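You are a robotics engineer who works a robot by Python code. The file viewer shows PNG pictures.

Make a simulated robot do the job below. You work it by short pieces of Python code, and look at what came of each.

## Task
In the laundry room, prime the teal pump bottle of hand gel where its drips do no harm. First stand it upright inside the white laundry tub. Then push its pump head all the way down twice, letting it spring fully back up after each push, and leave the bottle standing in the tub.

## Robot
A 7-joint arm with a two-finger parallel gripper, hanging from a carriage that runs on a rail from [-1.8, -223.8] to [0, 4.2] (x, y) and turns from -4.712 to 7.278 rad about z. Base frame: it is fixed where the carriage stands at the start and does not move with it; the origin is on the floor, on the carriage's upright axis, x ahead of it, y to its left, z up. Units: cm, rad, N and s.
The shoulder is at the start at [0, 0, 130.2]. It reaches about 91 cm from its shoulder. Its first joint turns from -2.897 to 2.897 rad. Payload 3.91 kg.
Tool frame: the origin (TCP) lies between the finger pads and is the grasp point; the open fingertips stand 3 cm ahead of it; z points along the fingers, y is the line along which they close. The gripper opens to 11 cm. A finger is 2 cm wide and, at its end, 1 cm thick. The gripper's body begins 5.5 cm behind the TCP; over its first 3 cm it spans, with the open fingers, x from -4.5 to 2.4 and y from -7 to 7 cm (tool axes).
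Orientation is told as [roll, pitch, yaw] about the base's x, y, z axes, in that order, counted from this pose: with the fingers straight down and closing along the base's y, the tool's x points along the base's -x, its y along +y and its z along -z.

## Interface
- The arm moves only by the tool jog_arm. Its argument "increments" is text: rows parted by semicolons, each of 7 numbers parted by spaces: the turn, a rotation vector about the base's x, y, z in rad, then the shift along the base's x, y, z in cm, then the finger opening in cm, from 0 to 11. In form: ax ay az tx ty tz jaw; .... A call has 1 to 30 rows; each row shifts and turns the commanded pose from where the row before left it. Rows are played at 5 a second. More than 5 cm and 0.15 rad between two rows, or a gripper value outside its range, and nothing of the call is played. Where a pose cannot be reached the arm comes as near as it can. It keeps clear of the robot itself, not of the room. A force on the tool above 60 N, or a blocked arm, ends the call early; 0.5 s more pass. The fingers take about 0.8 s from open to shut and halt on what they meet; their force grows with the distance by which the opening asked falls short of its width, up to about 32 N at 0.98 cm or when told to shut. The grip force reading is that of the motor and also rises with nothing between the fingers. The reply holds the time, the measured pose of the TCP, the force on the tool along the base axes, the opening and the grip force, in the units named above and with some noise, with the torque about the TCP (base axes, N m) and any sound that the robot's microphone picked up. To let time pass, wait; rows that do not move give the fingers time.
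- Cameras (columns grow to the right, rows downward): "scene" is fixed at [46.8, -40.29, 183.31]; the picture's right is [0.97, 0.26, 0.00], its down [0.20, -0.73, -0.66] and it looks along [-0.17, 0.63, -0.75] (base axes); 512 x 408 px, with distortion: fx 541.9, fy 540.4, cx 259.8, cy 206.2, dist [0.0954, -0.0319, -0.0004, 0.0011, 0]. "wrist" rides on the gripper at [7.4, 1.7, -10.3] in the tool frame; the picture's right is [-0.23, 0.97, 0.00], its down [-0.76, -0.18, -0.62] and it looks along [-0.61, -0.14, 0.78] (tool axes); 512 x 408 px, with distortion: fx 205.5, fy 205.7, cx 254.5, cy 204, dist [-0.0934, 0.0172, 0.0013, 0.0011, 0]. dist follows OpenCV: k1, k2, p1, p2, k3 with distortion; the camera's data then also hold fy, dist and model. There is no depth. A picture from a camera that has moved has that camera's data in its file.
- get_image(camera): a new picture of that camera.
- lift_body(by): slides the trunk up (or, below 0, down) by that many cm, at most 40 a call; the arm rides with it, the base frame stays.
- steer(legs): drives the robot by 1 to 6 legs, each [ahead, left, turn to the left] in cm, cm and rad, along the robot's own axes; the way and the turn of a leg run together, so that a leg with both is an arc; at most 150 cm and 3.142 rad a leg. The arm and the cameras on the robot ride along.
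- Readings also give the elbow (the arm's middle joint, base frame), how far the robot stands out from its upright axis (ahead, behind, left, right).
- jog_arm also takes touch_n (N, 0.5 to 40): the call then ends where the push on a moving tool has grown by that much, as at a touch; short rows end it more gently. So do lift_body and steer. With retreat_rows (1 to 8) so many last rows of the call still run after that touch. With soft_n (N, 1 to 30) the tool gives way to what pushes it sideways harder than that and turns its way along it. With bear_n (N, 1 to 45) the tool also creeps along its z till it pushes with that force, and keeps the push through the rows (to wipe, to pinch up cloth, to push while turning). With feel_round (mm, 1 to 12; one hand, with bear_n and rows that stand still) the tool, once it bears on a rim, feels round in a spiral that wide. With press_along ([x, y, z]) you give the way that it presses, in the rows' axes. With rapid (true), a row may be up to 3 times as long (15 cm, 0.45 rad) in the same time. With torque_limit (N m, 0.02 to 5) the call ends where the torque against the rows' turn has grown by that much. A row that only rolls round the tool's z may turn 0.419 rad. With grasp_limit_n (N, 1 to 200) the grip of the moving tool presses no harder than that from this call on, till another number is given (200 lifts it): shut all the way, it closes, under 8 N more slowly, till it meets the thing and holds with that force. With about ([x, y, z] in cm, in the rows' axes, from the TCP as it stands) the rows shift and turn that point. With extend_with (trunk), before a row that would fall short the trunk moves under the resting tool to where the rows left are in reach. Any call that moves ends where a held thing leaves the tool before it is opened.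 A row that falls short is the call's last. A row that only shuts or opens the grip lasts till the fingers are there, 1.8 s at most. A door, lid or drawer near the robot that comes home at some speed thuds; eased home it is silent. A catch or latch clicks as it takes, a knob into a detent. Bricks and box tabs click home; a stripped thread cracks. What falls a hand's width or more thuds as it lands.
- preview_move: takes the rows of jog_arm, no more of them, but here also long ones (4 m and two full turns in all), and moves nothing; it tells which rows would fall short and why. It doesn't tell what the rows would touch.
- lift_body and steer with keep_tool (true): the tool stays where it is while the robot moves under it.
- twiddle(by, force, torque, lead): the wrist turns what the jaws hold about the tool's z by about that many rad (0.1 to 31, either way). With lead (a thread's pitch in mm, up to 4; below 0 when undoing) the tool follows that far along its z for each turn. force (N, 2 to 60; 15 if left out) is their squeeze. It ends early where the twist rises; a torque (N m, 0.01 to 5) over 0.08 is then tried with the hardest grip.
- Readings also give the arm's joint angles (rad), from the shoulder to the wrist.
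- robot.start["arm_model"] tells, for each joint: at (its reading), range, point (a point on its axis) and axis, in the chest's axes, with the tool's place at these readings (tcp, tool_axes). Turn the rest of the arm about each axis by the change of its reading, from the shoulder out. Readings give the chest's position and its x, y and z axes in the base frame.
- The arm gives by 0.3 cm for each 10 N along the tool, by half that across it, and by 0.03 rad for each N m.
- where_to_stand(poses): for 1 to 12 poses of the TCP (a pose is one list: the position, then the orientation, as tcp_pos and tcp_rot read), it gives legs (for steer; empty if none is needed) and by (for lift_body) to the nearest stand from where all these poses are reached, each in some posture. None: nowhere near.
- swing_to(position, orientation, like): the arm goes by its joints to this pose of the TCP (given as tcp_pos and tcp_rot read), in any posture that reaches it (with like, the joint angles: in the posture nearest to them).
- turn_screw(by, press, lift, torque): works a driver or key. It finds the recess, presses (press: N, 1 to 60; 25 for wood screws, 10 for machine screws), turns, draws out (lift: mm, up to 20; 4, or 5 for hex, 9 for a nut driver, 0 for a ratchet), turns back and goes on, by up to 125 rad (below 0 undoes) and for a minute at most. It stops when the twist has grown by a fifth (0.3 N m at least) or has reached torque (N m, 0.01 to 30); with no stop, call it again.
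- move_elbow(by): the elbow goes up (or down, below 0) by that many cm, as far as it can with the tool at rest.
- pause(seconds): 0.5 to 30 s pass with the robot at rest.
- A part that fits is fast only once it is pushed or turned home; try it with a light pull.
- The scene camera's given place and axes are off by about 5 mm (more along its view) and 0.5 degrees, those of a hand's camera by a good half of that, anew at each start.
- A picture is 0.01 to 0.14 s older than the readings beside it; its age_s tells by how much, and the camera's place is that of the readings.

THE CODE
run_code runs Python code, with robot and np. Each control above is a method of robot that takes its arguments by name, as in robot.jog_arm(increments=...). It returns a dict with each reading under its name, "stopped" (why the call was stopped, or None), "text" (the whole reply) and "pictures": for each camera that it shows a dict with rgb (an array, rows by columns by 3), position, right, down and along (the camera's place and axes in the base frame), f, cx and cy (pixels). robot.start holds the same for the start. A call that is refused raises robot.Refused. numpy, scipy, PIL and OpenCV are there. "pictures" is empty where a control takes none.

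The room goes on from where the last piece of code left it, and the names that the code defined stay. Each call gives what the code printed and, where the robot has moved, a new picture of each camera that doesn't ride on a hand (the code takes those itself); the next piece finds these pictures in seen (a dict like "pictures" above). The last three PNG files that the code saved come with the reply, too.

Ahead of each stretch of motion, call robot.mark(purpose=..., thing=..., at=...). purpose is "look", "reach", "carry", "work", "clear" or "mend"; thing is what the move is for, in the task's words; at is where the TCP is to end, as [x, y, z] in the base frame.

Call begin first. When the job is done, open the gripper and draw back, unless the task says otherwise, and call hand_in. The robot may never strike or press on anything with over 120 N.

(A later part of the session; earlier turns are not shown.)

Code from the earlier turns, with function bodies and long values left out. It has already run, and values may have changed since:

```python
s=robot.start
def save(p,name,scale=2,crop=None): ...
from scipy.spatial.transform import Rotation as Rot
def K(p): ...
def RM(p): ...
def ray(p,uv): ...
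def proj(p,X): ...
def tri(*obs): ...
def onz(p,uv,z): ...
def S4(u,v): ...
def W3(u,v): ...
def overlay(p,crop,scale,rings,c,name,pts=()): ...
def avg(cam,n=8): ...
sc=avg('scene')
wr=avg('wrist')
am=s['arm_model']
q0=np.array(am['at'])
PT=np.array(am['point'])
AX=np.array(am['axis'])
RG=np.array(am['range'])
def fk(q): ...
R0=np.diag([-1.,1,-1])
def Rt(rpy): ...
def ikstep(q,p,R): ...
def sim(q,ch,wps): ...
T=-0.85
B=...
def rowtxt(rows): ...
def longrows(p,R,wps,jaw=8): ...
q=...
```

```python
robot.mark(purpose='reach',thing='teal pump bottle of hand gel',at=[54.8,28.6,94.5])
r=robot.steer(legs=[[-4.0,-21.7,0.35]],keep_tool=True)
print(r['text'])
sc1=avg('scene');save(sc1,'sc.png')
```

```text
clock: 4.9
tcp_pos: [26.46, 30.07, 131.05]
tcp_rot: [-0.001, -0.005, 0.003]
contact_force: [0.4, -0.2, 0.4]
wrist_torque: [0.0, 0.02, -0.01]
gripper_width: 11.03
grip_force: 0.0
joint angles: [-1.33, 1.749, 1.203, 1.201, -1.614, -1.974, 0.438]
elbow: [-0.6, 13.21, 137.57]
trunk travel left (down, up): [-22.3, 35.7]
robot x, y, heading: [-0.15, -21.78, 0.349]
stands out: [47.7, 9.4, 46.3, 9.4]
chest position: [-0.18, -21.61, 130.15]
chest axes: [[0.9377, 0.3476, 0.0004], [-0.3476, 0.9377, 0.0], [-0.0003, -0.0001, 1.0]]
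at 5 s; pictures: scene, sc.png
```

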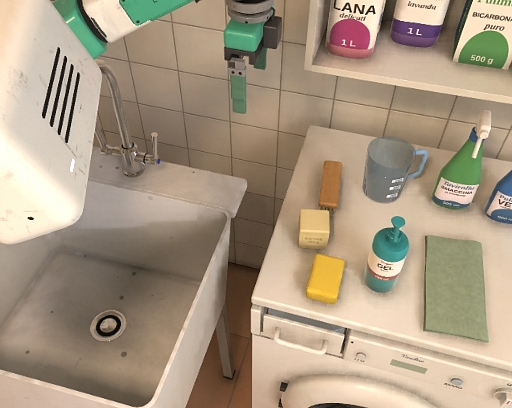

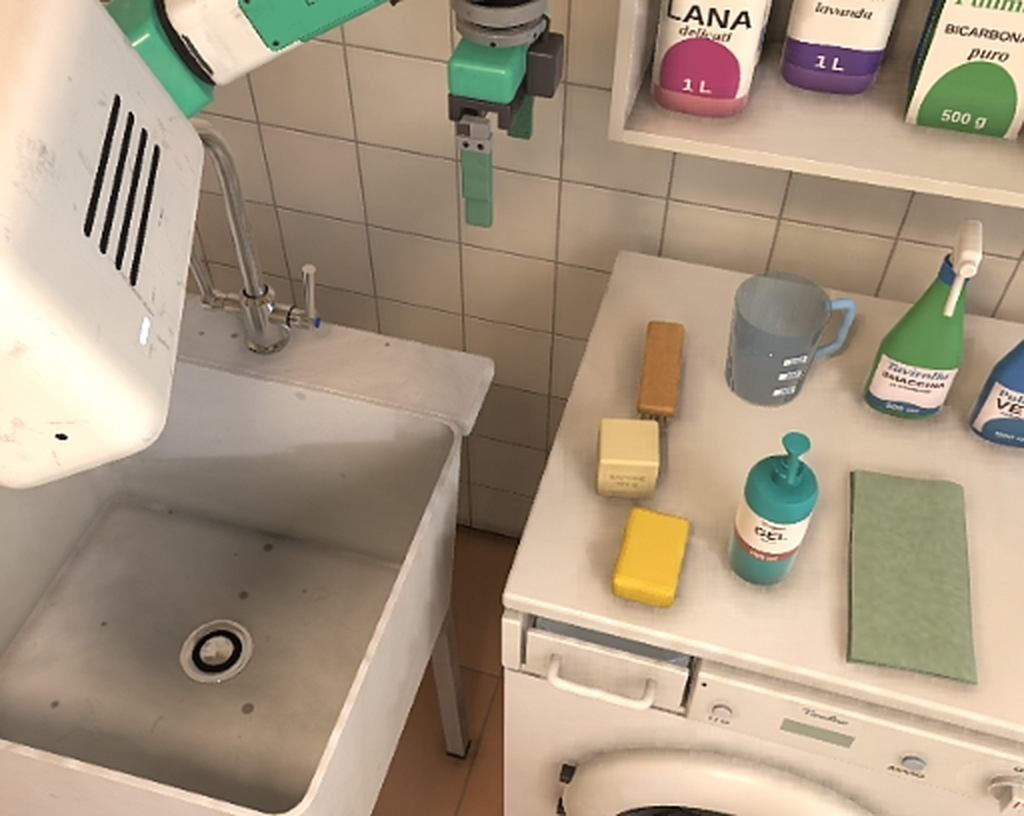

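```python
from scipy.special import comb
def path(r,ctrl,rpy,jaw,step=3.6,astep=0.11,rot_win=(0,1),jaw_win=(0,1),jaw0=None,ease=True):
    """Bezier from the measured pose through control points; eased rows."""
    P=np.array([r['tcp_pos'],*ctrl],float);n=len(P)-1
    t=np.linspace(0,1,400);C=sum(comb(n,i)*((1-t)**(n-i)*t**i)[:,None]*P[i] for i in range(n+1))
    L=np.r_[0,np.cumsum(np.linalg.norm(np.diff(C,axis=0),axis=1))];L/=L[-1]
    rv=Rot.from_matrix(Rt(rpy)@Rt(r['tcp_rot']).T).as_rotvec()
    if jaw0 is None: jaw0=jaw
    win=lambda a,w:np.clip((a-w[0])/(w[1]-w[0]),0,1)
    for N in range(2,31):
        u=np.linspace(0,1,N+1);a=0.35*u+0.65*(0.5-0.5*np.cos(np.pi*u)) if ease else u
        X=np.c_[[np.interp(a,L,C[:,k]) for k in range(3)]].T
        b=win(a,rot_win);j=jaw0+(jaw-jaw0)*win(a,jaw_win)
        rows=np.c_[np.diff(b)[:,None]*rv,np.diff(X,axis=0),j[1:]]
        if np.linalg.norm(rows[:,3:6],axis=1).max()<=step and np.linalg.norm(rows[:,:3],axis=1).max()<=astep:break
    return rows
B=np.array([54.8,28.6,94.2]);G=[0,T,0.4];d1=Rt(G)[:,2]
pre=B-11*d1
rows=path(r,[pre-12*d1],G,11) if False else path(r,[pre-10*d1,pre],G,11)
print(len(rows),robot.preview_move(increments=rowtxt(rows))['text'])
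robot.mark(purpose='reach',thing='teal pump bottle of hand gel',at=B.tolist())
r=robot.jog_arm(increments=rowtxt(rows));print(r['text'])
w1=avg('wrist');save(w1,'wr.png')
rings=[(85.8,3.2),(90.3,3.25),(96.6,3.25),(99.3,2.6),(100.2,1.35),(101.4,1.35),(105.3,1.25)]
overlay(w1,(160,80,360,340),4,rings,(54.8,28.6),'b.png')
```

```text
14 every row is in reach
clock: 8.1
tcp_pos: [47.16, 25.33, 101.36]
tcp_rot: [-0.001, -0.851, 0.398]
contact_force: [0.1, 0.4, 0.4]
wrist_torque: [0.0, -0.01, -0.03]
gripper_width: 11.03
grip_force: 0.1
joint angles: [-1.34, 1.094, 1.484, 1.562, -0.86, -0.822, -0.311]
elbow: [-0.17, 10.6, 114.08]
joints allow a turn about the tool's z of: [5.585, -3.316]
trunk travel left (down, up): [-22.3, 35.7]
robot x, y, heading: [-0.17, -21.78, 0.349]
stands out: [63.9, 9.4, 37.6, 9.4]
chest position: [-0.22, -21.61, 130.18]
chest axes: [[0.9377, 0.3475, 0.0001], [-0.3475, 0.9377, 0.0001], [-0.0001, -0.0001, 1.0]]
at 8 s; pictures: scene, wr.png, b.png
```

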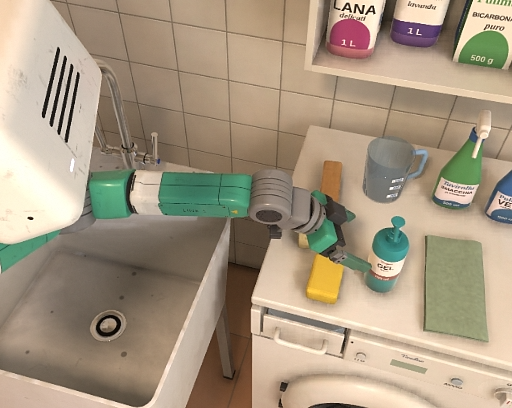

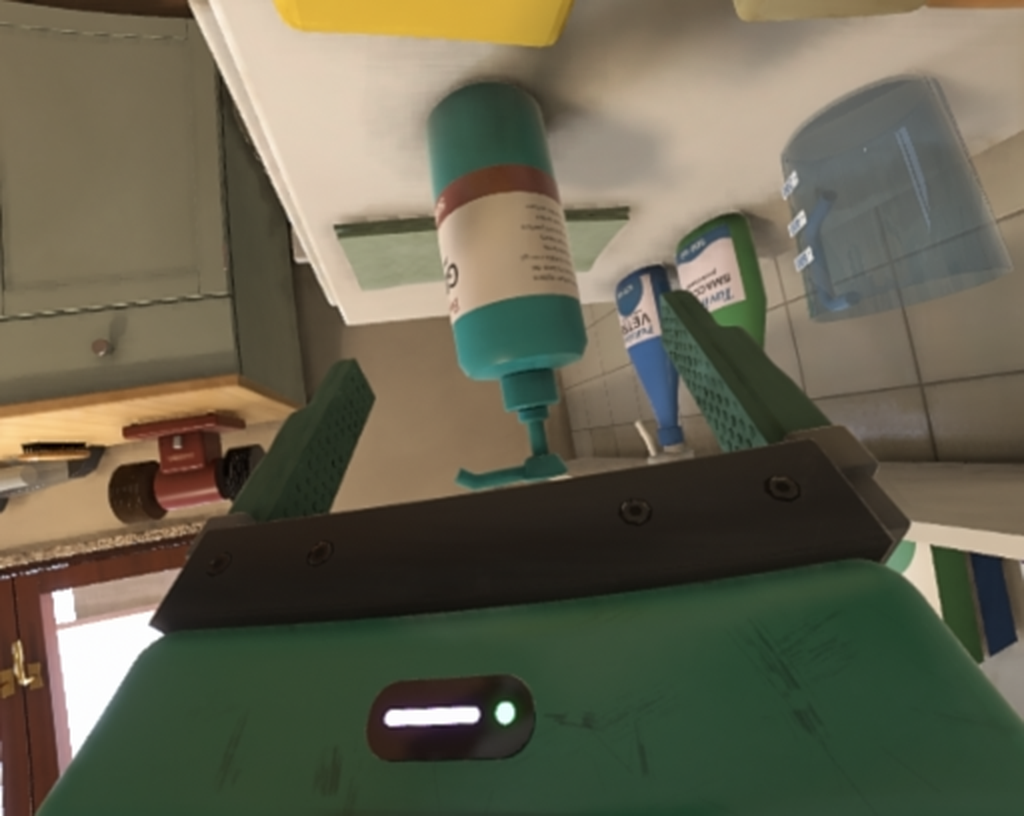

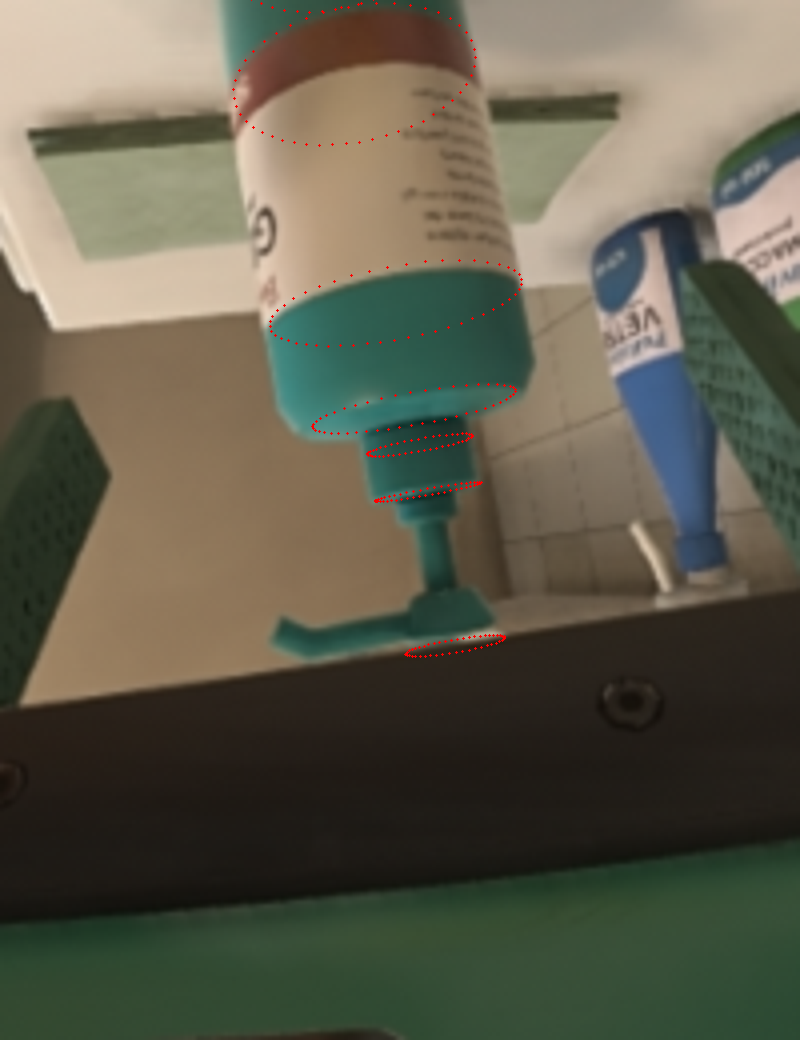

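```python
print(tri((sc,(350+484/10-.5,205+160/10-.5)),(w1,(272.5,238.5)),(wr,(245+378/12-.5,165+727/12-.5))))
print(tri((sc,(350+484/10-.5,205+160/10-.5)),(w1,(272.5,238.5))))
rings=[(85.6,2.9),(86.2,3.25),(90.4,3.25),(96.7,3.25),(98.6,3.25),(99.4,2.7),(101.4,1.35),(102.1,.7),(103.85,.7),(105.05,1.2)]
overlay(w1,(200,30,310,260),5,rings,(54.75,28.6),'b.png')
save(w1,'a.png',10,(220,175,300,255))
sc2=avg('scene')
Rr=Rt(r['tcp_rot']);p=np.array(r['tcp_pos'])
overlay(sc2,(300,180,430,300),8,rings,(54.75,28.6),'c.png',pts=[p+Rr@[x,y,3] for x in(-1,1) for y in(-6.5,-5.5,5.5)])
```

```text
(array([ 54.91,  28.6 , 105.15]), [0.14, 0.09, 0.17])
(array([ 54.79,  28.59, 105.07]), [0.04, 0.04])
at 8 s; pictures: b.png, a.png, c.png
```

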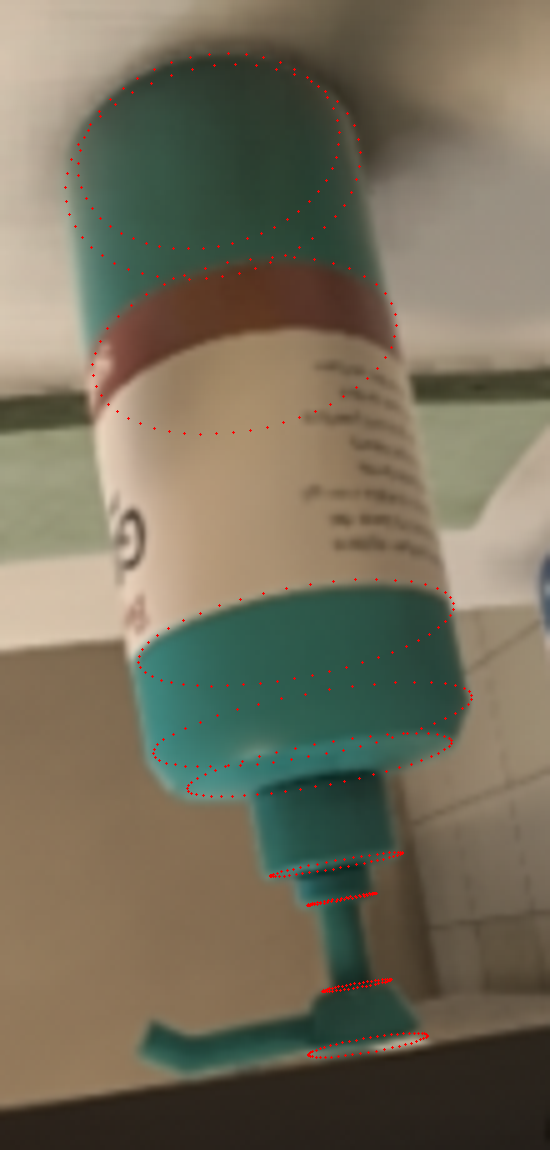

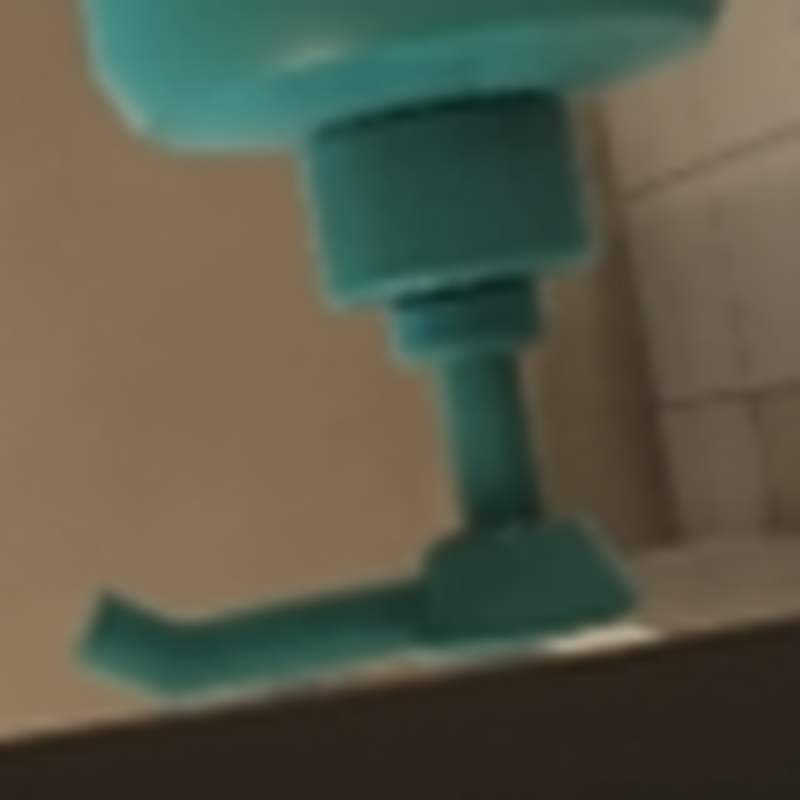

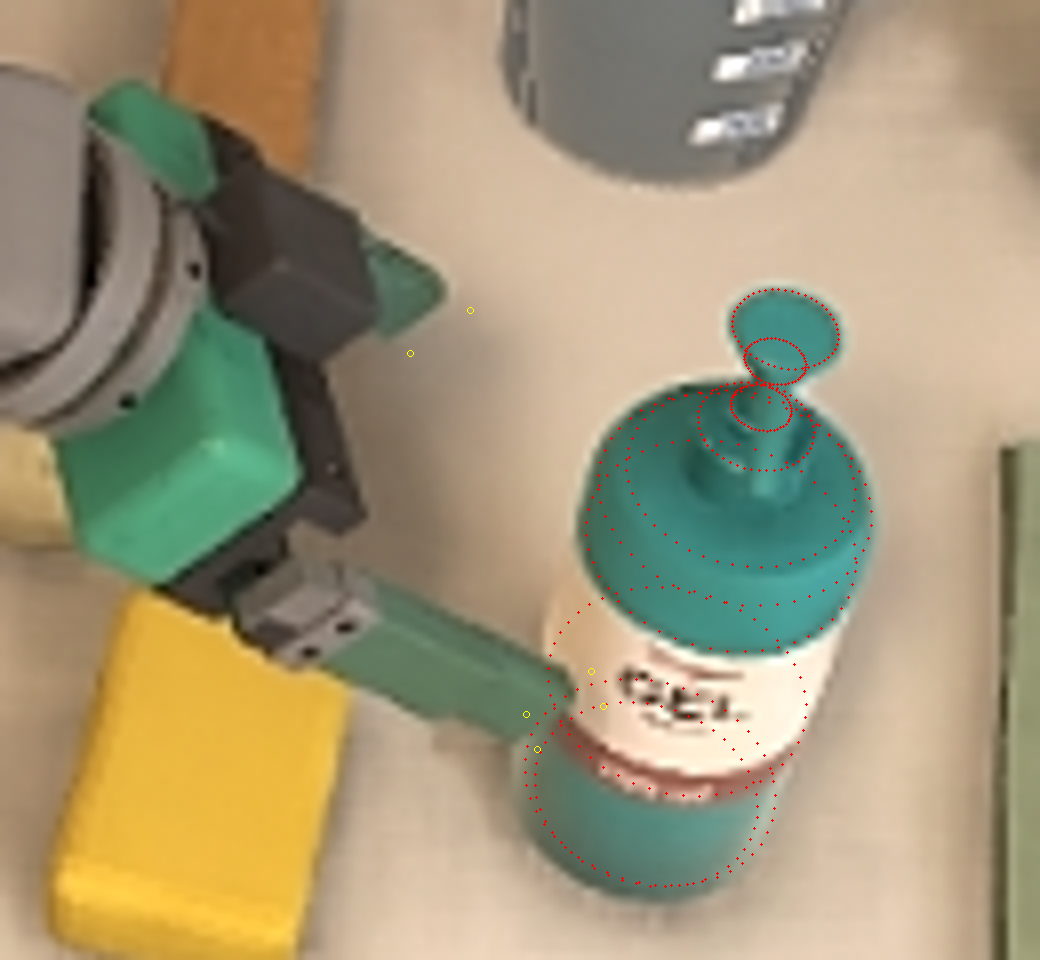

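```python
GP=np.array([54.9,28.6,94.6])-1.0*d1
rows=path(r,[GP],G,8.6,step=2.2,jaw0=11,jaw_win=(0.4,1))
robot.mark(purpose='reach',thing='teal pump bottle of hand gel',at=GP.tolist())
rows=np.r_[rows,[[0,0,0,0,0,0,7.4],[0,0,0,0,0,0,0]]]
r=robot.jog_arm(increments=rowtxt(rows),grasp_limit_n=22);print(r['text'])
rg=r
w2=avg('wrist');save(w2,'wr.png')
save(avg('scene'),'c.png',7,(310,185,440,305))
```

```text
clock: 11.2
tcp_pos: [54.0, 28.42, 95.31]
tcp_rot: [-0.001, -0.845, 0.407]
contact_force: [0.6, -2.3, 0.8]
mean force: [0.13, -1.22, 0.55]
wrist_torque: [-0.01, 0.04, -0.01]
gripper_width: 6.74
grip_force: 18.8
joint angles: [-1.061, 1.079, 1.426, 1.122, -0.944, -0.639, -0.166]
elbow: [8.47, 9.21, 113.73]
joints allow a turn about the tool's z of: [5.934, -3.316]
trunk travel left (down, up): [-22.3, 35.7]
robot x, y, heading: [-0.17, -21.78, 0.349]
stands out: [71.3, 9.6, 35.0, 9.7]
chest position: [-0.22, -21.64, 130.18]
chest axes: [[0.9377, 0.3475, 0.0], [-0.3475, 0.9377, -0.0003], [-0.0001, 0.0003, 1.0]]
at 11 s; pictures: scene, wr.png, c.png
```

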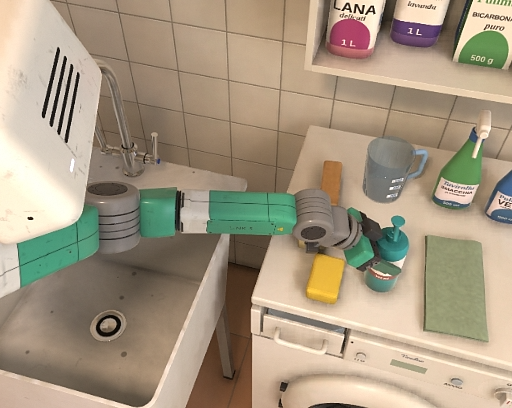

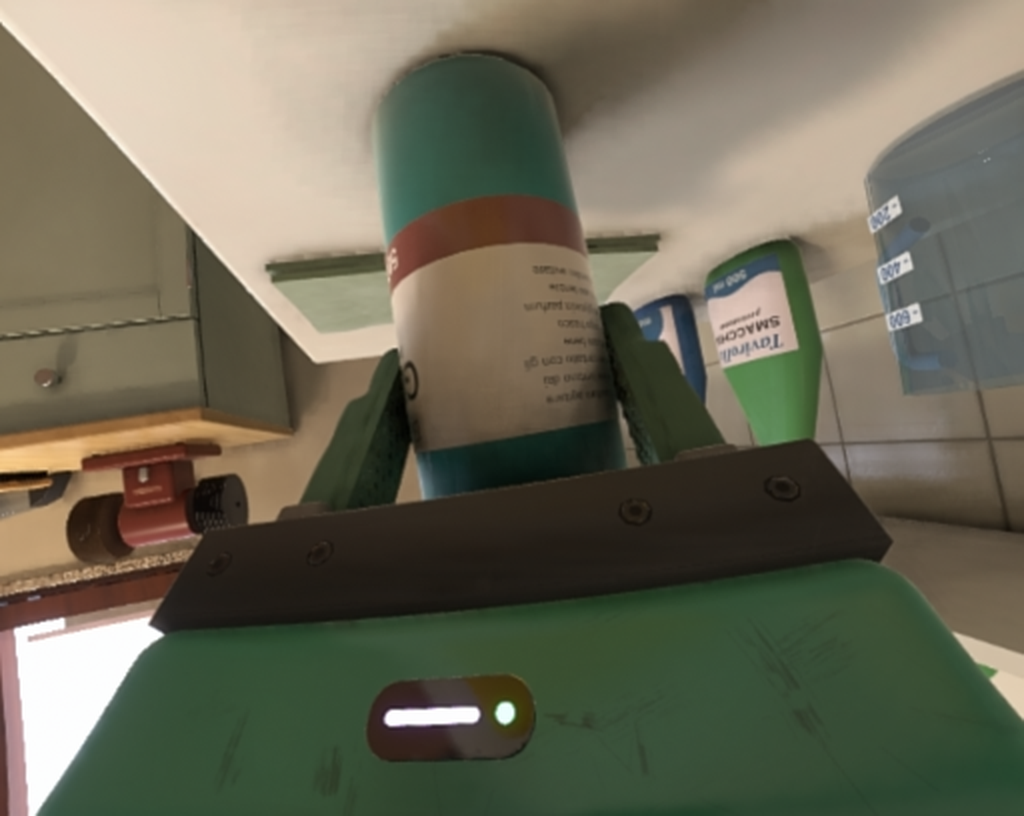

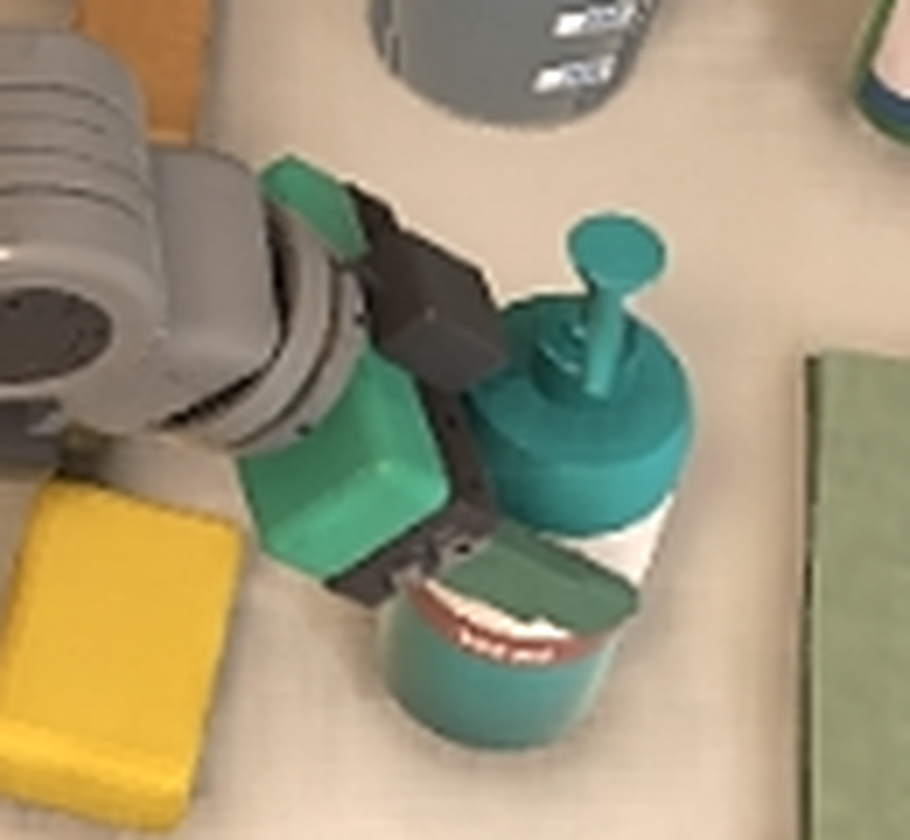

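```python
G2=[0,-0.845,0.55];D=np.array([5.2,17.0])
rows=path(r,[(54,28.4,106),(54,28.4,108),(5.2,17,106),(5.2,17,106),(*D,92)],G2,0,step=3.4,rot_win=(0.15,0.85))
X=np.array(r['tcp_pos'])+np.cumsum(rows[:,3:6],0);print(X.round(1))
pv=robot.preview_move(increments=rowtxt(rows))['text'];print(pv)
ok=all(z-9.7>91.5 for x,y,z in X if 14<x<51)
if 'every row' in pv and ok:
    robot.mark(purpose='carry',thing='teal pump bottle into the white laundry tub',at=[5.2,17,66.5])
    r=robot.jog_arm(increments=rowtxt(rows));print(r['text'])
    w3=avg('wrist');save(w3,'wr.png');sc3=avg('scene');save(sc3,'sc.png')
```

```text
[[ 54.   28.4  96.3]
 [ 54.   28.4  97.7]
 [ 53.7  28.4  99.3]
 [ 53.1  28.2 101. ]
 [ 51.6  27.9 102.6]
 [ 49.5  27.4 103.7]
 [ 47.1  26.8 104.5]
 [ 44.4  26.2 105.1]
 [ 41.4  25.5 105.5]
 [ 38.4  24.7 105.7]
 [ 35.2  24.  105.9]
 [ 31.9  23.2 105.9]
 [ 28.6  22.5 105.8]
 [ 25.3  21.7 105.7]
 [ 22.   20.9 105.4]
 [ 18.9  20.2 105. ]
 [ 15.8  19.5 104.5]
 [ 13.   18.8 103.8]
 [ 10.3  18.2 102.9]
 [  8.1  17.7 101.6]
 [  6.5  17.3  99.8]
 [  5.6  17.1  97.8]
 [  5.3  17.   96. ]
 [  5.2  17.   94.3]
 [  5.2  17.   93. ]
 [  5.2  17.   92. ]]
every row is in reach
clock: 16.9
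tcp_pos: [5.31, 16.81, 91.85]
tcp_rot: [0.005, -0.844, 0.54]
contact_force: [-0.3, 0.0, -4.7]
wrist_torque: [-0.05, 0.07, -0.04]
gripper_width: 6.74
grip_force: 19.5
joint angles: [-2.691, 1.129, 2.105, 2.147, -1.145, -0.593, 0.321]
elbow: [-31.27, -15.42, 113.17]
joints allow a turn about the tool's z of: [5.411, -3.491]
trunk travel left (down, up): [-22.3, 35.7]
robot x, y, heading: [-0.17, -21.78, 0.349]
stands out: [28.2, 33.9, 39.3, 9.5]
chest position: [-0.24, -21.7, 130.08]
chest axes: [[0.9377, 0.3475, -0.0001], [-0.3475, 0.9377, -0.0002], [0.0001, 0.0002, 1.0]]
at 17 s; pictures: scene, wr.png, sc.png
```

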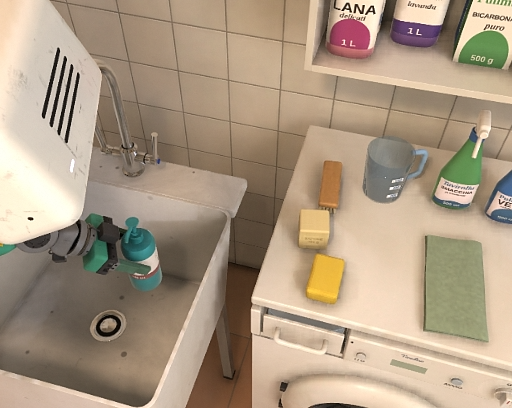

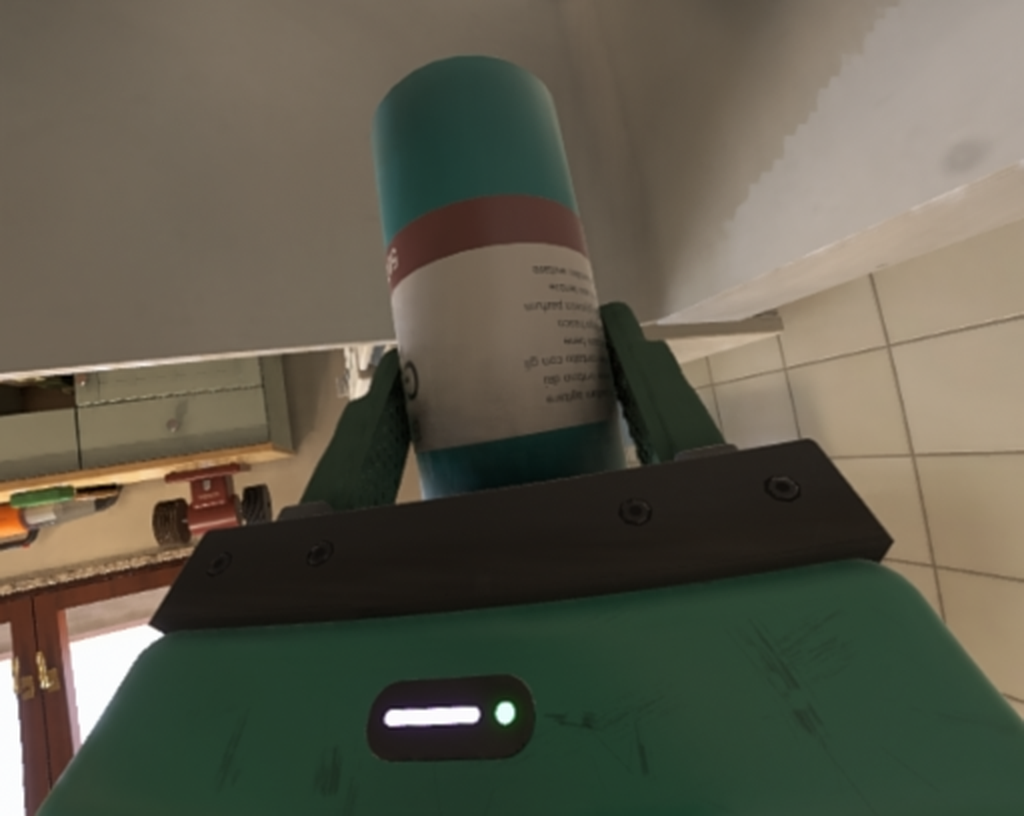

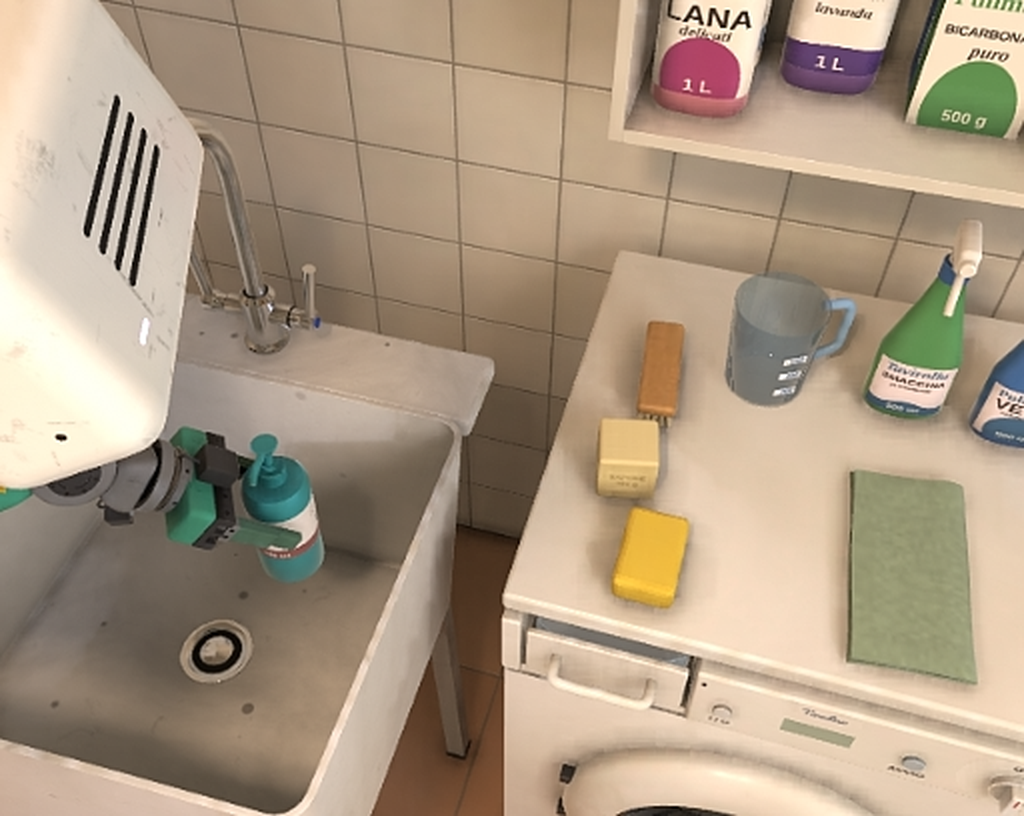

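```python
def predict(r,wps):
    q=np.array(r['joint angles']);C=np.array(r['chest axes']).T;c=np.array(r['chest position']);out=[]
    for p,rpy in wps:
        x,Rc,_,_=fk(q);pp=C.T@(np.array(p)-c);rv=Rot.from_matrix(C.T@Rt(rpy)@Rc.T).as_rotvec()
        for a in np.linspace(0,1,16)[1:]: q,e=ikstep(q,x+(pp-x)*a,Rot.from_rotvec(rv*a).as_matrix()@Rc)
        P=fk(q)[2]@C.T+c;seg=np.linspace(P[3],P[5],30);cl=np.hypot(seg[:,1]+10,seg[:,2]-86.5).min();out.append(cl)
        print(np.round(p,1),q.round(2),P[3].round(0),P[5].round(0),'rim clearance',cl.round(1))
    return min(out)
cl=predict(r,[((5.2,17.5,71),G2),((5.2,17.5,65),G2)])
if cl>7:
    rows=path(r,[(5.2,17.5,71)],G2,0,step=3.0)
    robot.mark(purpose='carry',thing='teal pump bottle into the white laundry tub',at=[5.2,17.5,66.5])
    r=robot.jog_arm(increments=rowtxt(rows));print(r['text'])
    w4=avg('wrist');save(w4,'wr.png');sc4=avg('scene');save(sc4,'sc.png',4,(0,180,260,408))
```

```text
[ 5.2 17.5 71. ] [-2.53  0.89  2.31  1.53 -1.64 -0.26  1.05] [-25. -12. 106.] [-8.  9. 85.] rim clearance 12.2
[ 5.2 17.5 65. ] [-2.57  0.67  2.2   1.28 -1.79 -0.4   1.44] [-19. -14. 101.] [-8.  9. 79.] rim clearance 7.5
clock: 19.5
tcp_pos: [5.19, 17.54, 70.98]
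tcp_rot: [0.003, -0.846, 0.551]
contact_force: [0.1, -0.3, -4.7]
wrist_torque: [-0.01, 0.06, 0.01]
gripper_width: 6.74
grip_force: 19.3
joint angles: [-2.527, 0.883, 2.302, 1.527, -1.634, -0.265, 1.051]
elbow: [-24.71, -12.48, 105.69]
joints allow a turn about the tool's z of: [1.92, -5.061]
trunk travel left (down, up): [-22.3, 35.7]
robot x, y, heading: [-0.17, -21.78, 0.349]
stands out: [28.2, 26.6, 40.0, 9.9]
chest position: [-0.23, -21.7, 130.09]
chest axes: [[0.9377, 0.3475, -0.0001], [-0.3475, 0.9377, -0.0002], [0.0, 0.0002, 1.0]]
at 19 s; pictures: scene, wr.png, sc.png
```

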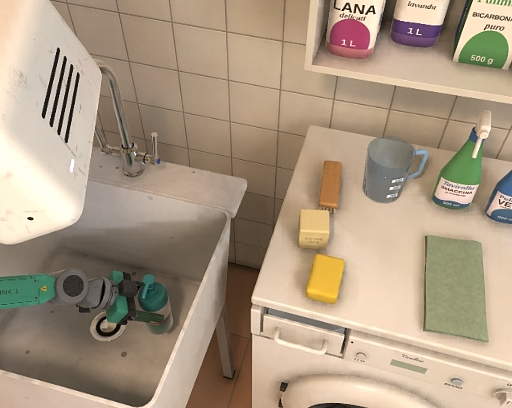

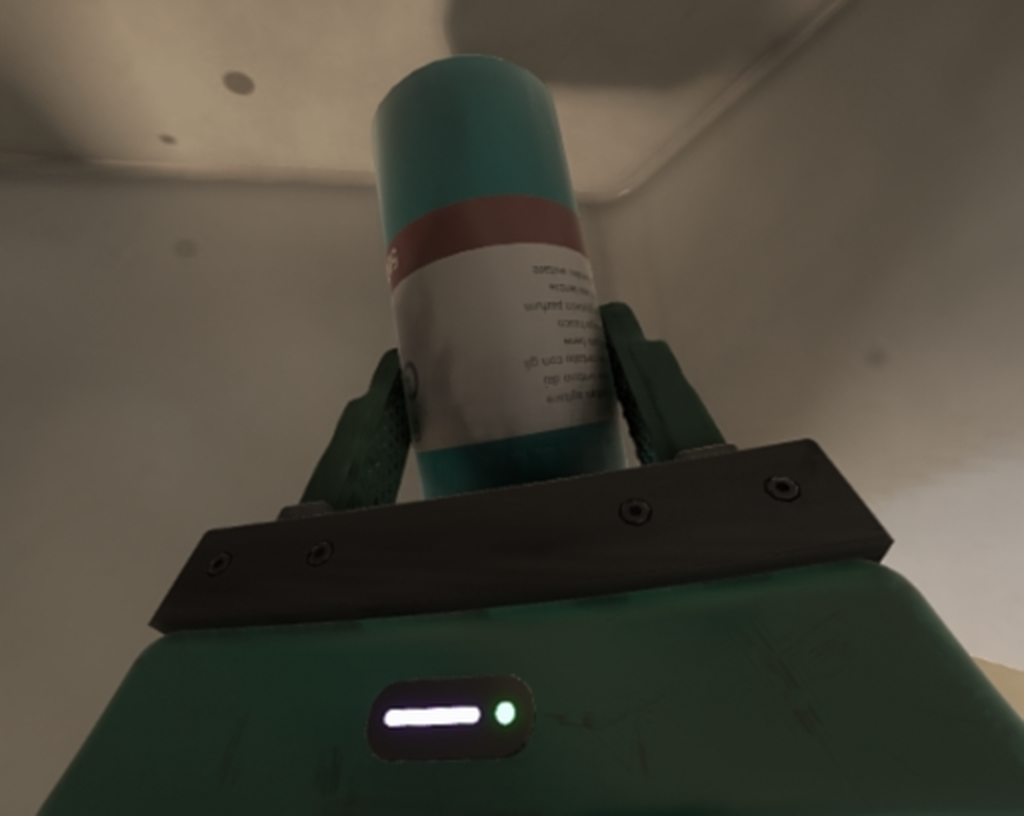

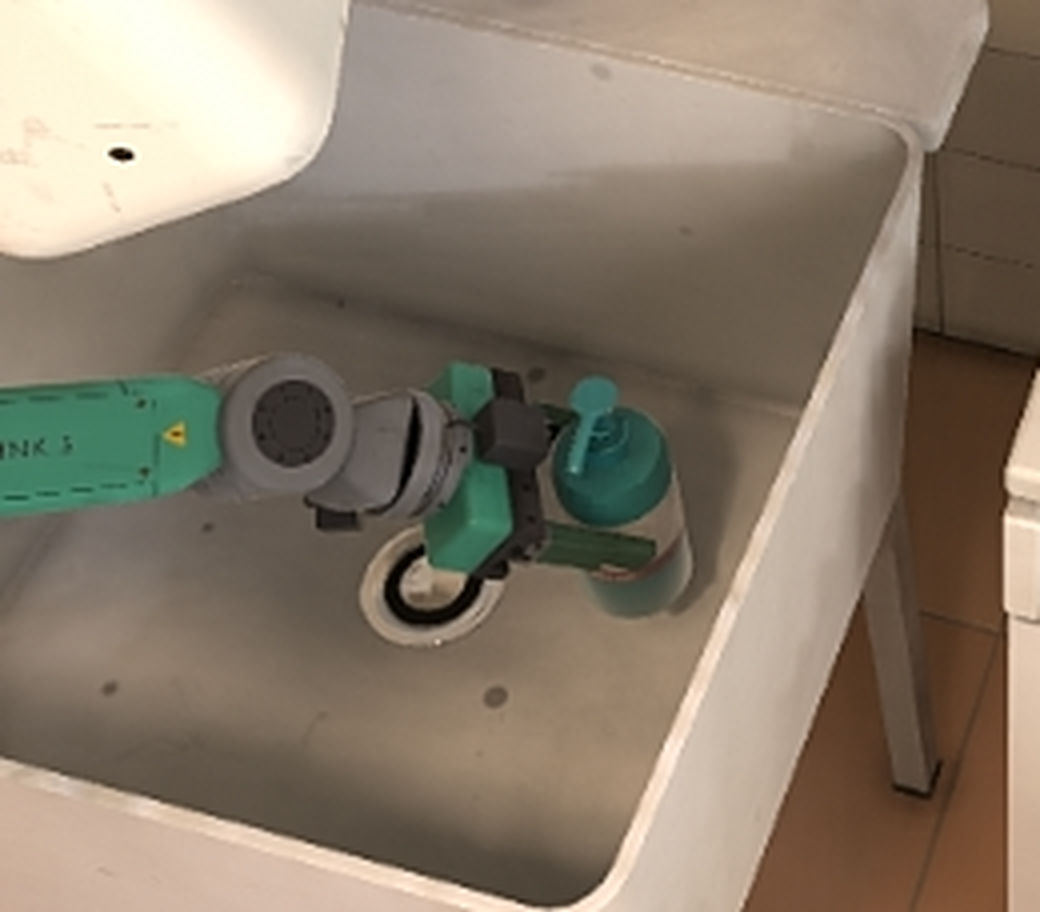

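```python
print(tri((w4,(119,41.3)),(wr,W3(506,122))),tri((w4,(83.5,69.3)),(wr,W3(488,168))),tri((w4,(438,178)),(sc,S4(685,551))))
for rr in(3.38,):
    rings=[(85.4,3.0),(86.0,rr),(90.3,rr),(96.75,rr)]
    overlay(w2,(170,10,340,260),5,rings,(55.1,28.75),'b.png',pts=[np.array(rg['tcp_pos'])+Rt(rg['tcp_rot'])@[x,y,3] for x in(-1,1) for y in(-3.37,3.37,4.37,-4.37)])
predict(r,[((5.2,17.5,67),G2),((5.2,17.5,65.5),G2)])
```

```text
(array([11.47, 10.05, 54.86]), [0.04, 0.04]) (array([15.23,  6.18, 54.91]), [0.08, 0.08]) (array([ 2.87, 36.31, 71.99]), [0.68, 0.68])
[ 5.2 17.5 67. ] [-2.57  0.74  2.24  1.37 -1.75 -0.35  1.32] [-21. -14. 102.] [-8.  9. 81.] rim clearance 8.8
[ 5.2 17.5 65.5] [-2.58  0.68  2.21  1.3  -1.78 -0.39  1.41] [-20. -14. 101.] [-8.  9. 79.] rim clearance 7.8
at 19 s; pictures: b.png
```

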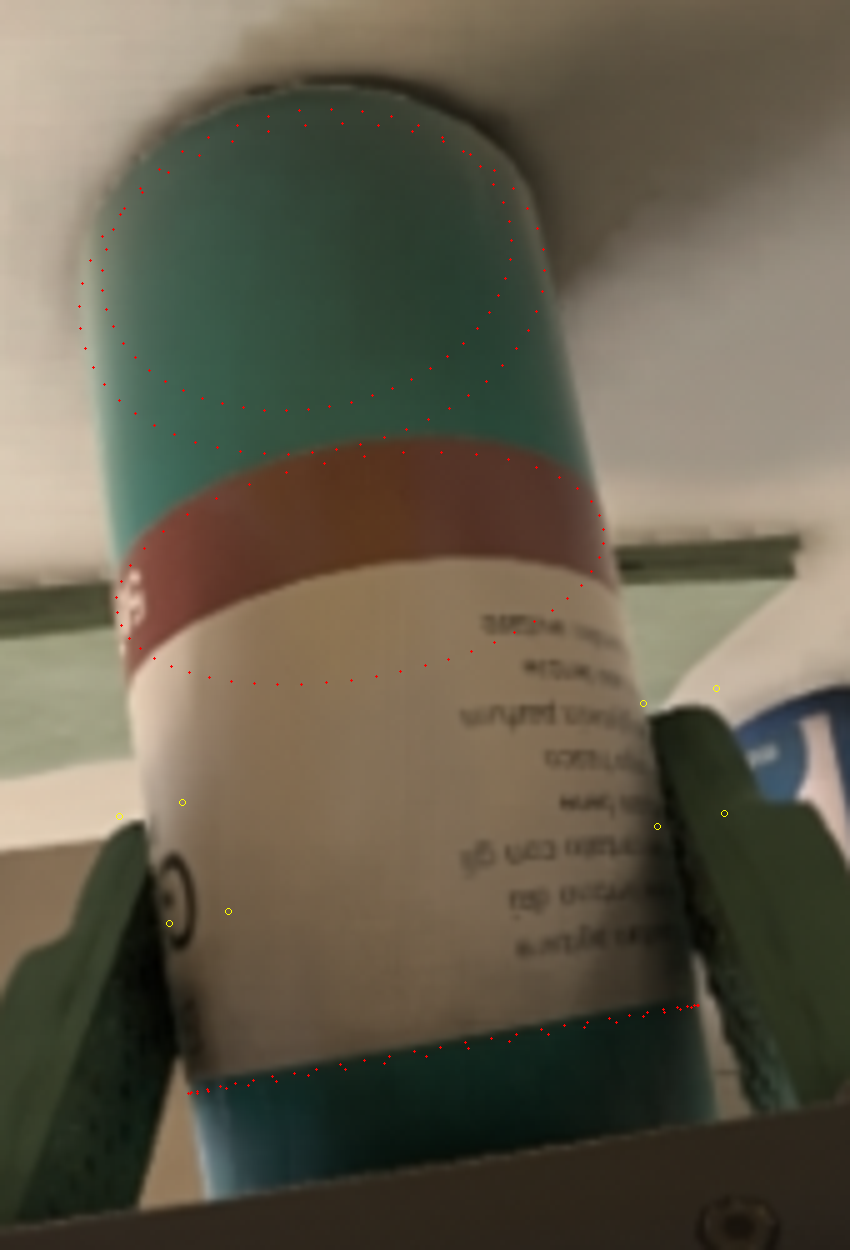

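```python
predict(r,[((5.2,18.7,66.5),G2),((5.2,18.7,64.8),G2)])
rows=[[0,0,0,0,0.4,-1.5,0]]*3+[[0,0,0,0,0,-0.3,0]]*2+[[0,0,0,0,0,-0.15,0]]*12
robot.mark(purpose='carry',thing='teal pump bottle into the white laundry tub',at=[5.2,18.7,65.2])
r=robot.jog_arm(increments=rowtxt(rows),touch_n=3.5);print(r['text'])
w5=avg('wrist');save(w5,'wr.png');sc5=avg('scene');save(sc5,'sc.png',4,(0,180,260,408))
```

```text
[ 5.2 18.7 66.5] [-2.54  0.71  2.18  1.31 -1.77 -0.38  1.36] [-20. -13. 102.] [-8. 11. 80.] rim clearance 9.0
[ 5.2 18.7 64.8] [-2.54  0.65  2.14  1.23 -1.8  -0.42  1.46] [-19. -14. 101.] [-8. 11. 78.] rim clearance 7.9
clock: 23.5
tcp_pos: [5.33, 18.85, 65.26]
tcp_rot: [-0.001, -0.85, 0.552]
contact_force: [0.7, -0.4, -3.4]
wrist_torque: [-0.03, 0.06, 0.05]
gripper_width: 6.74
grip_force: 19.4
joint angles: [-2.543, 0.651, 2.138, 1.248, -1.787, -0.424, 1.442]
elbow: [-18.75, -13.87, 100.62]
joints allow a turn about the tool's z of: [1.571, -5.061]
trunk travel left (down, up): [-22.3, 35.7]
robot x, y, heading: [-0.17, -21.78, 0.349]
stands out: [28.2, 22.7, 41.1, 9.9]
chest position: [-0.22, -21.69, 130.09]
chest axes: [[0.9377, 0.3475, 0.0], [-0.3475, 0.9377, -0.0002], [-0.0001, 0.0001, 1.0]]
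stopped in row 11: the force on the tool changed by as much as was asked; the commanded pose now lies on the row's line, as far along as the tool got
at 24 s; pictures: scene, wr.png, sc.png
```

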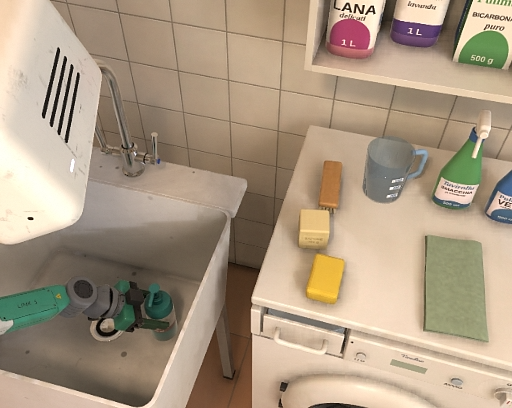

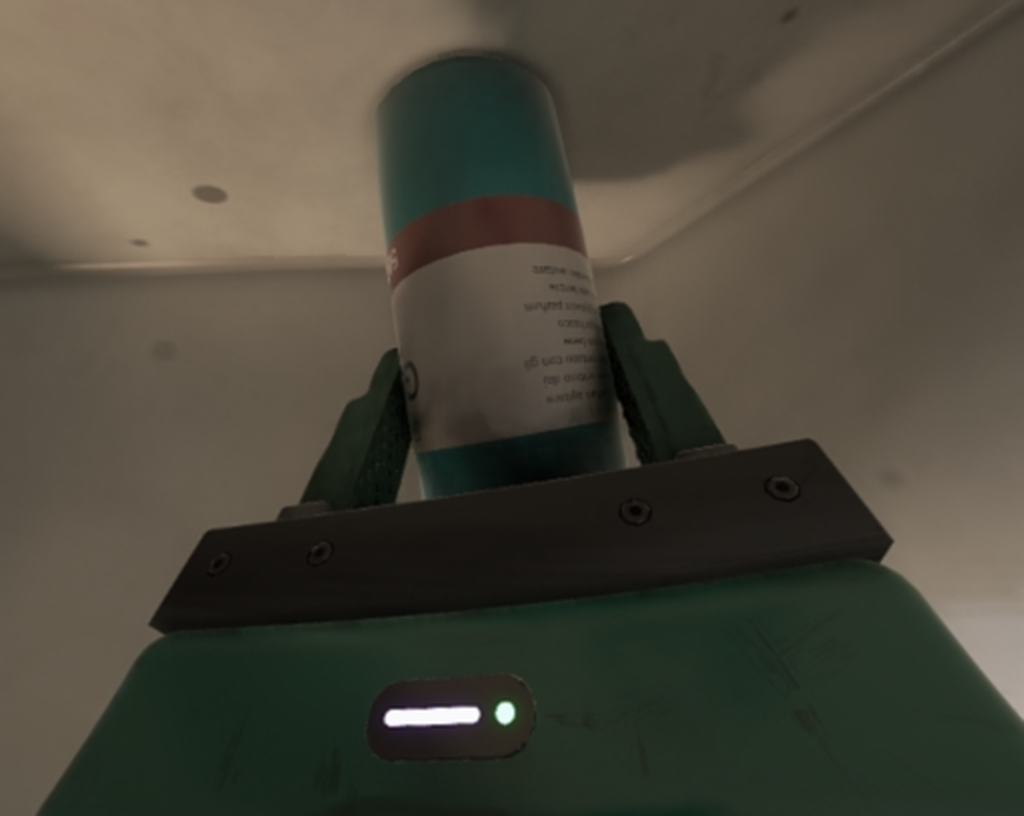

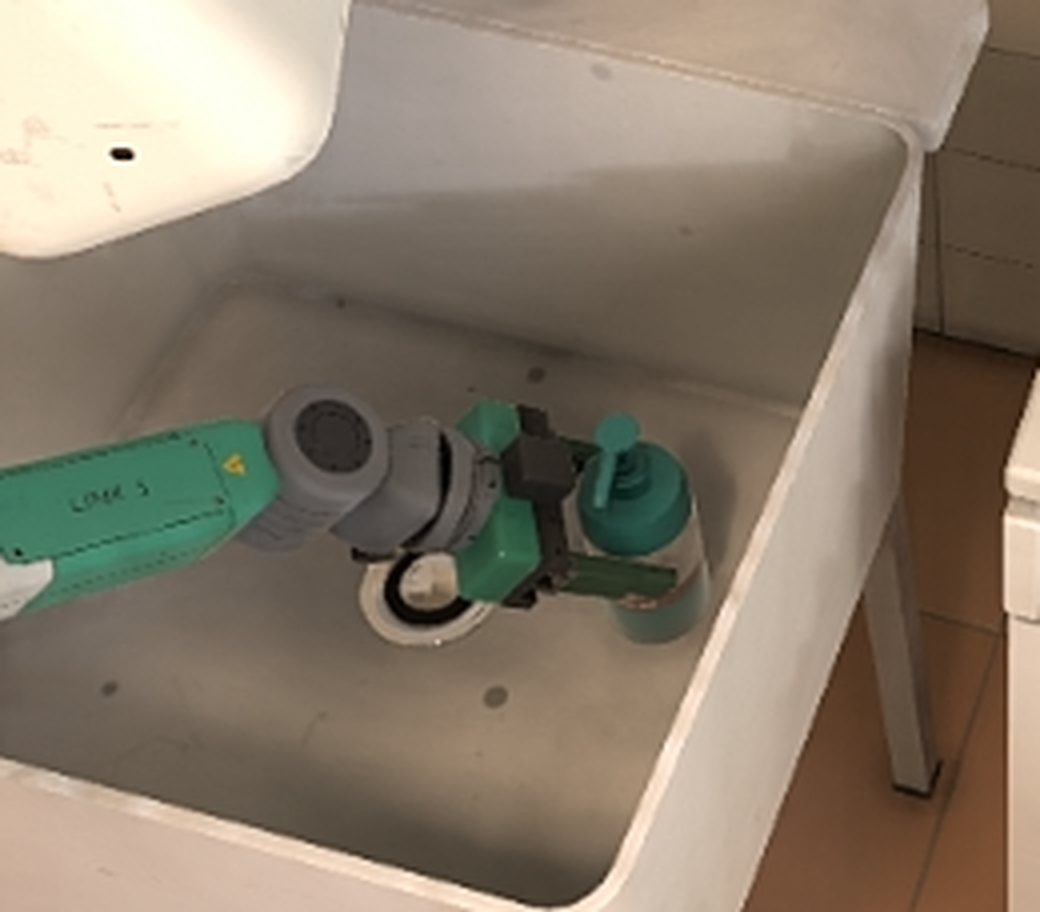

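```python
rp=r;yaw=0.55;hv=np.array([np.cos(yaw),np.sin(yaw),0])
A=np.array([*rp['tcp_pos'][:2],0])+1.1*hv;top=rp['tcp_pos'][2]+9.8
H=lambda h,z:A+h*hv+[0,0,z]
V=[0,0,yaw]
rows=path(r,[H(-9,71),H(-11,79),H(-6,83),H(0,82)],V,0,step=2.6,astep=0.11,rot_win=(0.25,0.97),jaw0=9.2,jaw_win=(0.55,0.97))
# bottle point cloud
t=np.linspace(0,2*np.pi,40);pts=[]
for dz,rr in[(-12,3.4),(-10,3.4),(-8,3.4),(-6.5,3.4),(-5.6,2.8),(-3.6,1.4),(-1.2,.8),(0,1.3)]: pts+=list(A+np.c_[rr*np.cos(t),rr*np.sin(t),top+dz+0*t])
nz=np.array([np.sin(.15),-np.cos(.15),0])
for l in np.linspace(0,5,11): pts+= [A+l*nz+[0,0,top],A+l*nz+[0,0,top-1.2]]
pts=np.array(pts)
def boxd(P,lo,hi): return np.linalg.norm(np.maximum(0,np.maximum(np.array(lo)-P,P-np.array(hi))),axis=1).min()
p=np.array(r['tcp_pos']);R=Rt(r['tcp_rot']);wps=[]
for row in rows:
    p=p+row[3:6];R=Rot.from_rotvec(row[:3]).as_matrix()@R;P=(pts-p)@R;j=row[6]/2
    print(p.round(1),round(row[6],1),'finger',round(min(boxd(P,[-1,j,-5.5],[1,j+1.6,3]),boxd(P,[-1,-j-1.6,-5.5],[1,-j,3])),1),'swept',round(boxd(P,[-1,-6,-5.5],[1,6,3]),1),'body',round(boxd(P,[-4.5,-7,-12],[2.4,7,-5.5]),1))
    wps.append((p.copy(),Rot.from_matrix(R@R0.T).as_euler('xyz')))
predict(r,wps[1::2]+[(H(0,76),V),(H(0,98),V)])
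print(robot.preview_move(increments=rowtxt(rows))['text'])
```

```text
[ 4.8 18.5 65.7] 9.2 finger 1.2 swept 0.0 body 1.5
[ 4.1 18.1 66.4] 9.2 finger 1.2 swept 0.0 body 1.8
[ 3.2 17.5 67.4] 9.2 finger 1.4 swept 0.0 body 2.9
[ 2.2 16.9 68.6] 9.2 finger 1.6 swept 0.0 body 4.0
[ 1.2 16.3 70.2] 9.2 finger 2.2 swept 0.0 body 5.4
[ 0.3 15.8 72. ] 9.2 finger 3.4 swept 1.8 body 6.6
[-0.4 15.4 74.1] 9.2 finger 3.7 swept 3.7 body 8.1
[-0.6 15.2 76.3] 9.2 finger 3.8 swept 3.8 body 9.6
[-0.2 15.4 78.5] 7.3 finger 3.7 swept 3.7 body 10.9
[ 0.8 16.1 80.3] 5.5 finger 3.8 swept 3.8 body 11.8
[ 2.1 16.9 81.4] 3.7 finger 4.0 swept 3.9 body 12.3
[ 3.5 17.7 82. ] 2.2 finger 4.1 swept 4.0 body 12.5
[ 4.7 18.5 82.1] 1.0 finger 4.1 swept 4.1 body 12.6
[ 5.6 19.  82.1] 0.0 finger 4.0 swept 4.0 body 12.5
[ 6.3 19.4 82. ] 0.0 finger 3.9 swept 3.9 body 12.4
[ 4.1 18.1 66.4] [-2.59  0.7   2.19  1.31 -1.78 -0.42  1.41] [-20. -15. 101.] [-9. 10. 80.] rim clearance 8.2
[ 2.2 16.9 68.6] [-2.66  0.78  2.25  1.43 -1.76 -0.41  1.35] [-23. -16. 103.] [-11.   9.  82.] rim clearance 8.9
[ 0.3 15.8 72. ] [-2.54  1.03  2.36  1.63 -1.4  -0.29  0.73] [-28. -12. 110.] [-11.   9.  87.] rim clearance 14.3
[-0.6 15.2 76.3] [-2.57  1.08  2.27  1.83 -1.   -0.64  0.29] [-29. -12. 111.] [-9. 10. 94.] rim clearance 18.4
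[ 0.8 16.1 80.3] [-2.43  1.13  2.16  1.93 -0.95 -0.95  0.08] [-29.  -8. 113.] [ -4.  13. 100.] rim clearance 23.6
[ 3.5 17.7 82. ] [-2.23  1.15  2.06  1.89 -0.99 -1.16 -0.04] [-25.  -2. 114.] [  1.  16. 102.] rim clearance 27.5
[ 5.6 19.  82.1] [-2.07  1.15  2.01  1.8  -1.04 -1.28 -0.09] [-22.   2. 114.] [  6.  19. 103.] rim clearance 29.5
[ 6.3 19.4 76. ] [-2.02  1.06  2.05  1.63 -0.99 -1.19 -0.05] [-20.   2. 111.] [ 6. 19. 96.] rim clearance 26.6
[ 6.3 19.4 98. ] [-2.09  1.35  1.75  2.03 -1.29 -1.51 -0.17] [-24.   3. 122.] [  6.  19. 118.] rim clearance 37.6
every row is in reach
at 24 s; pictures: scene
```

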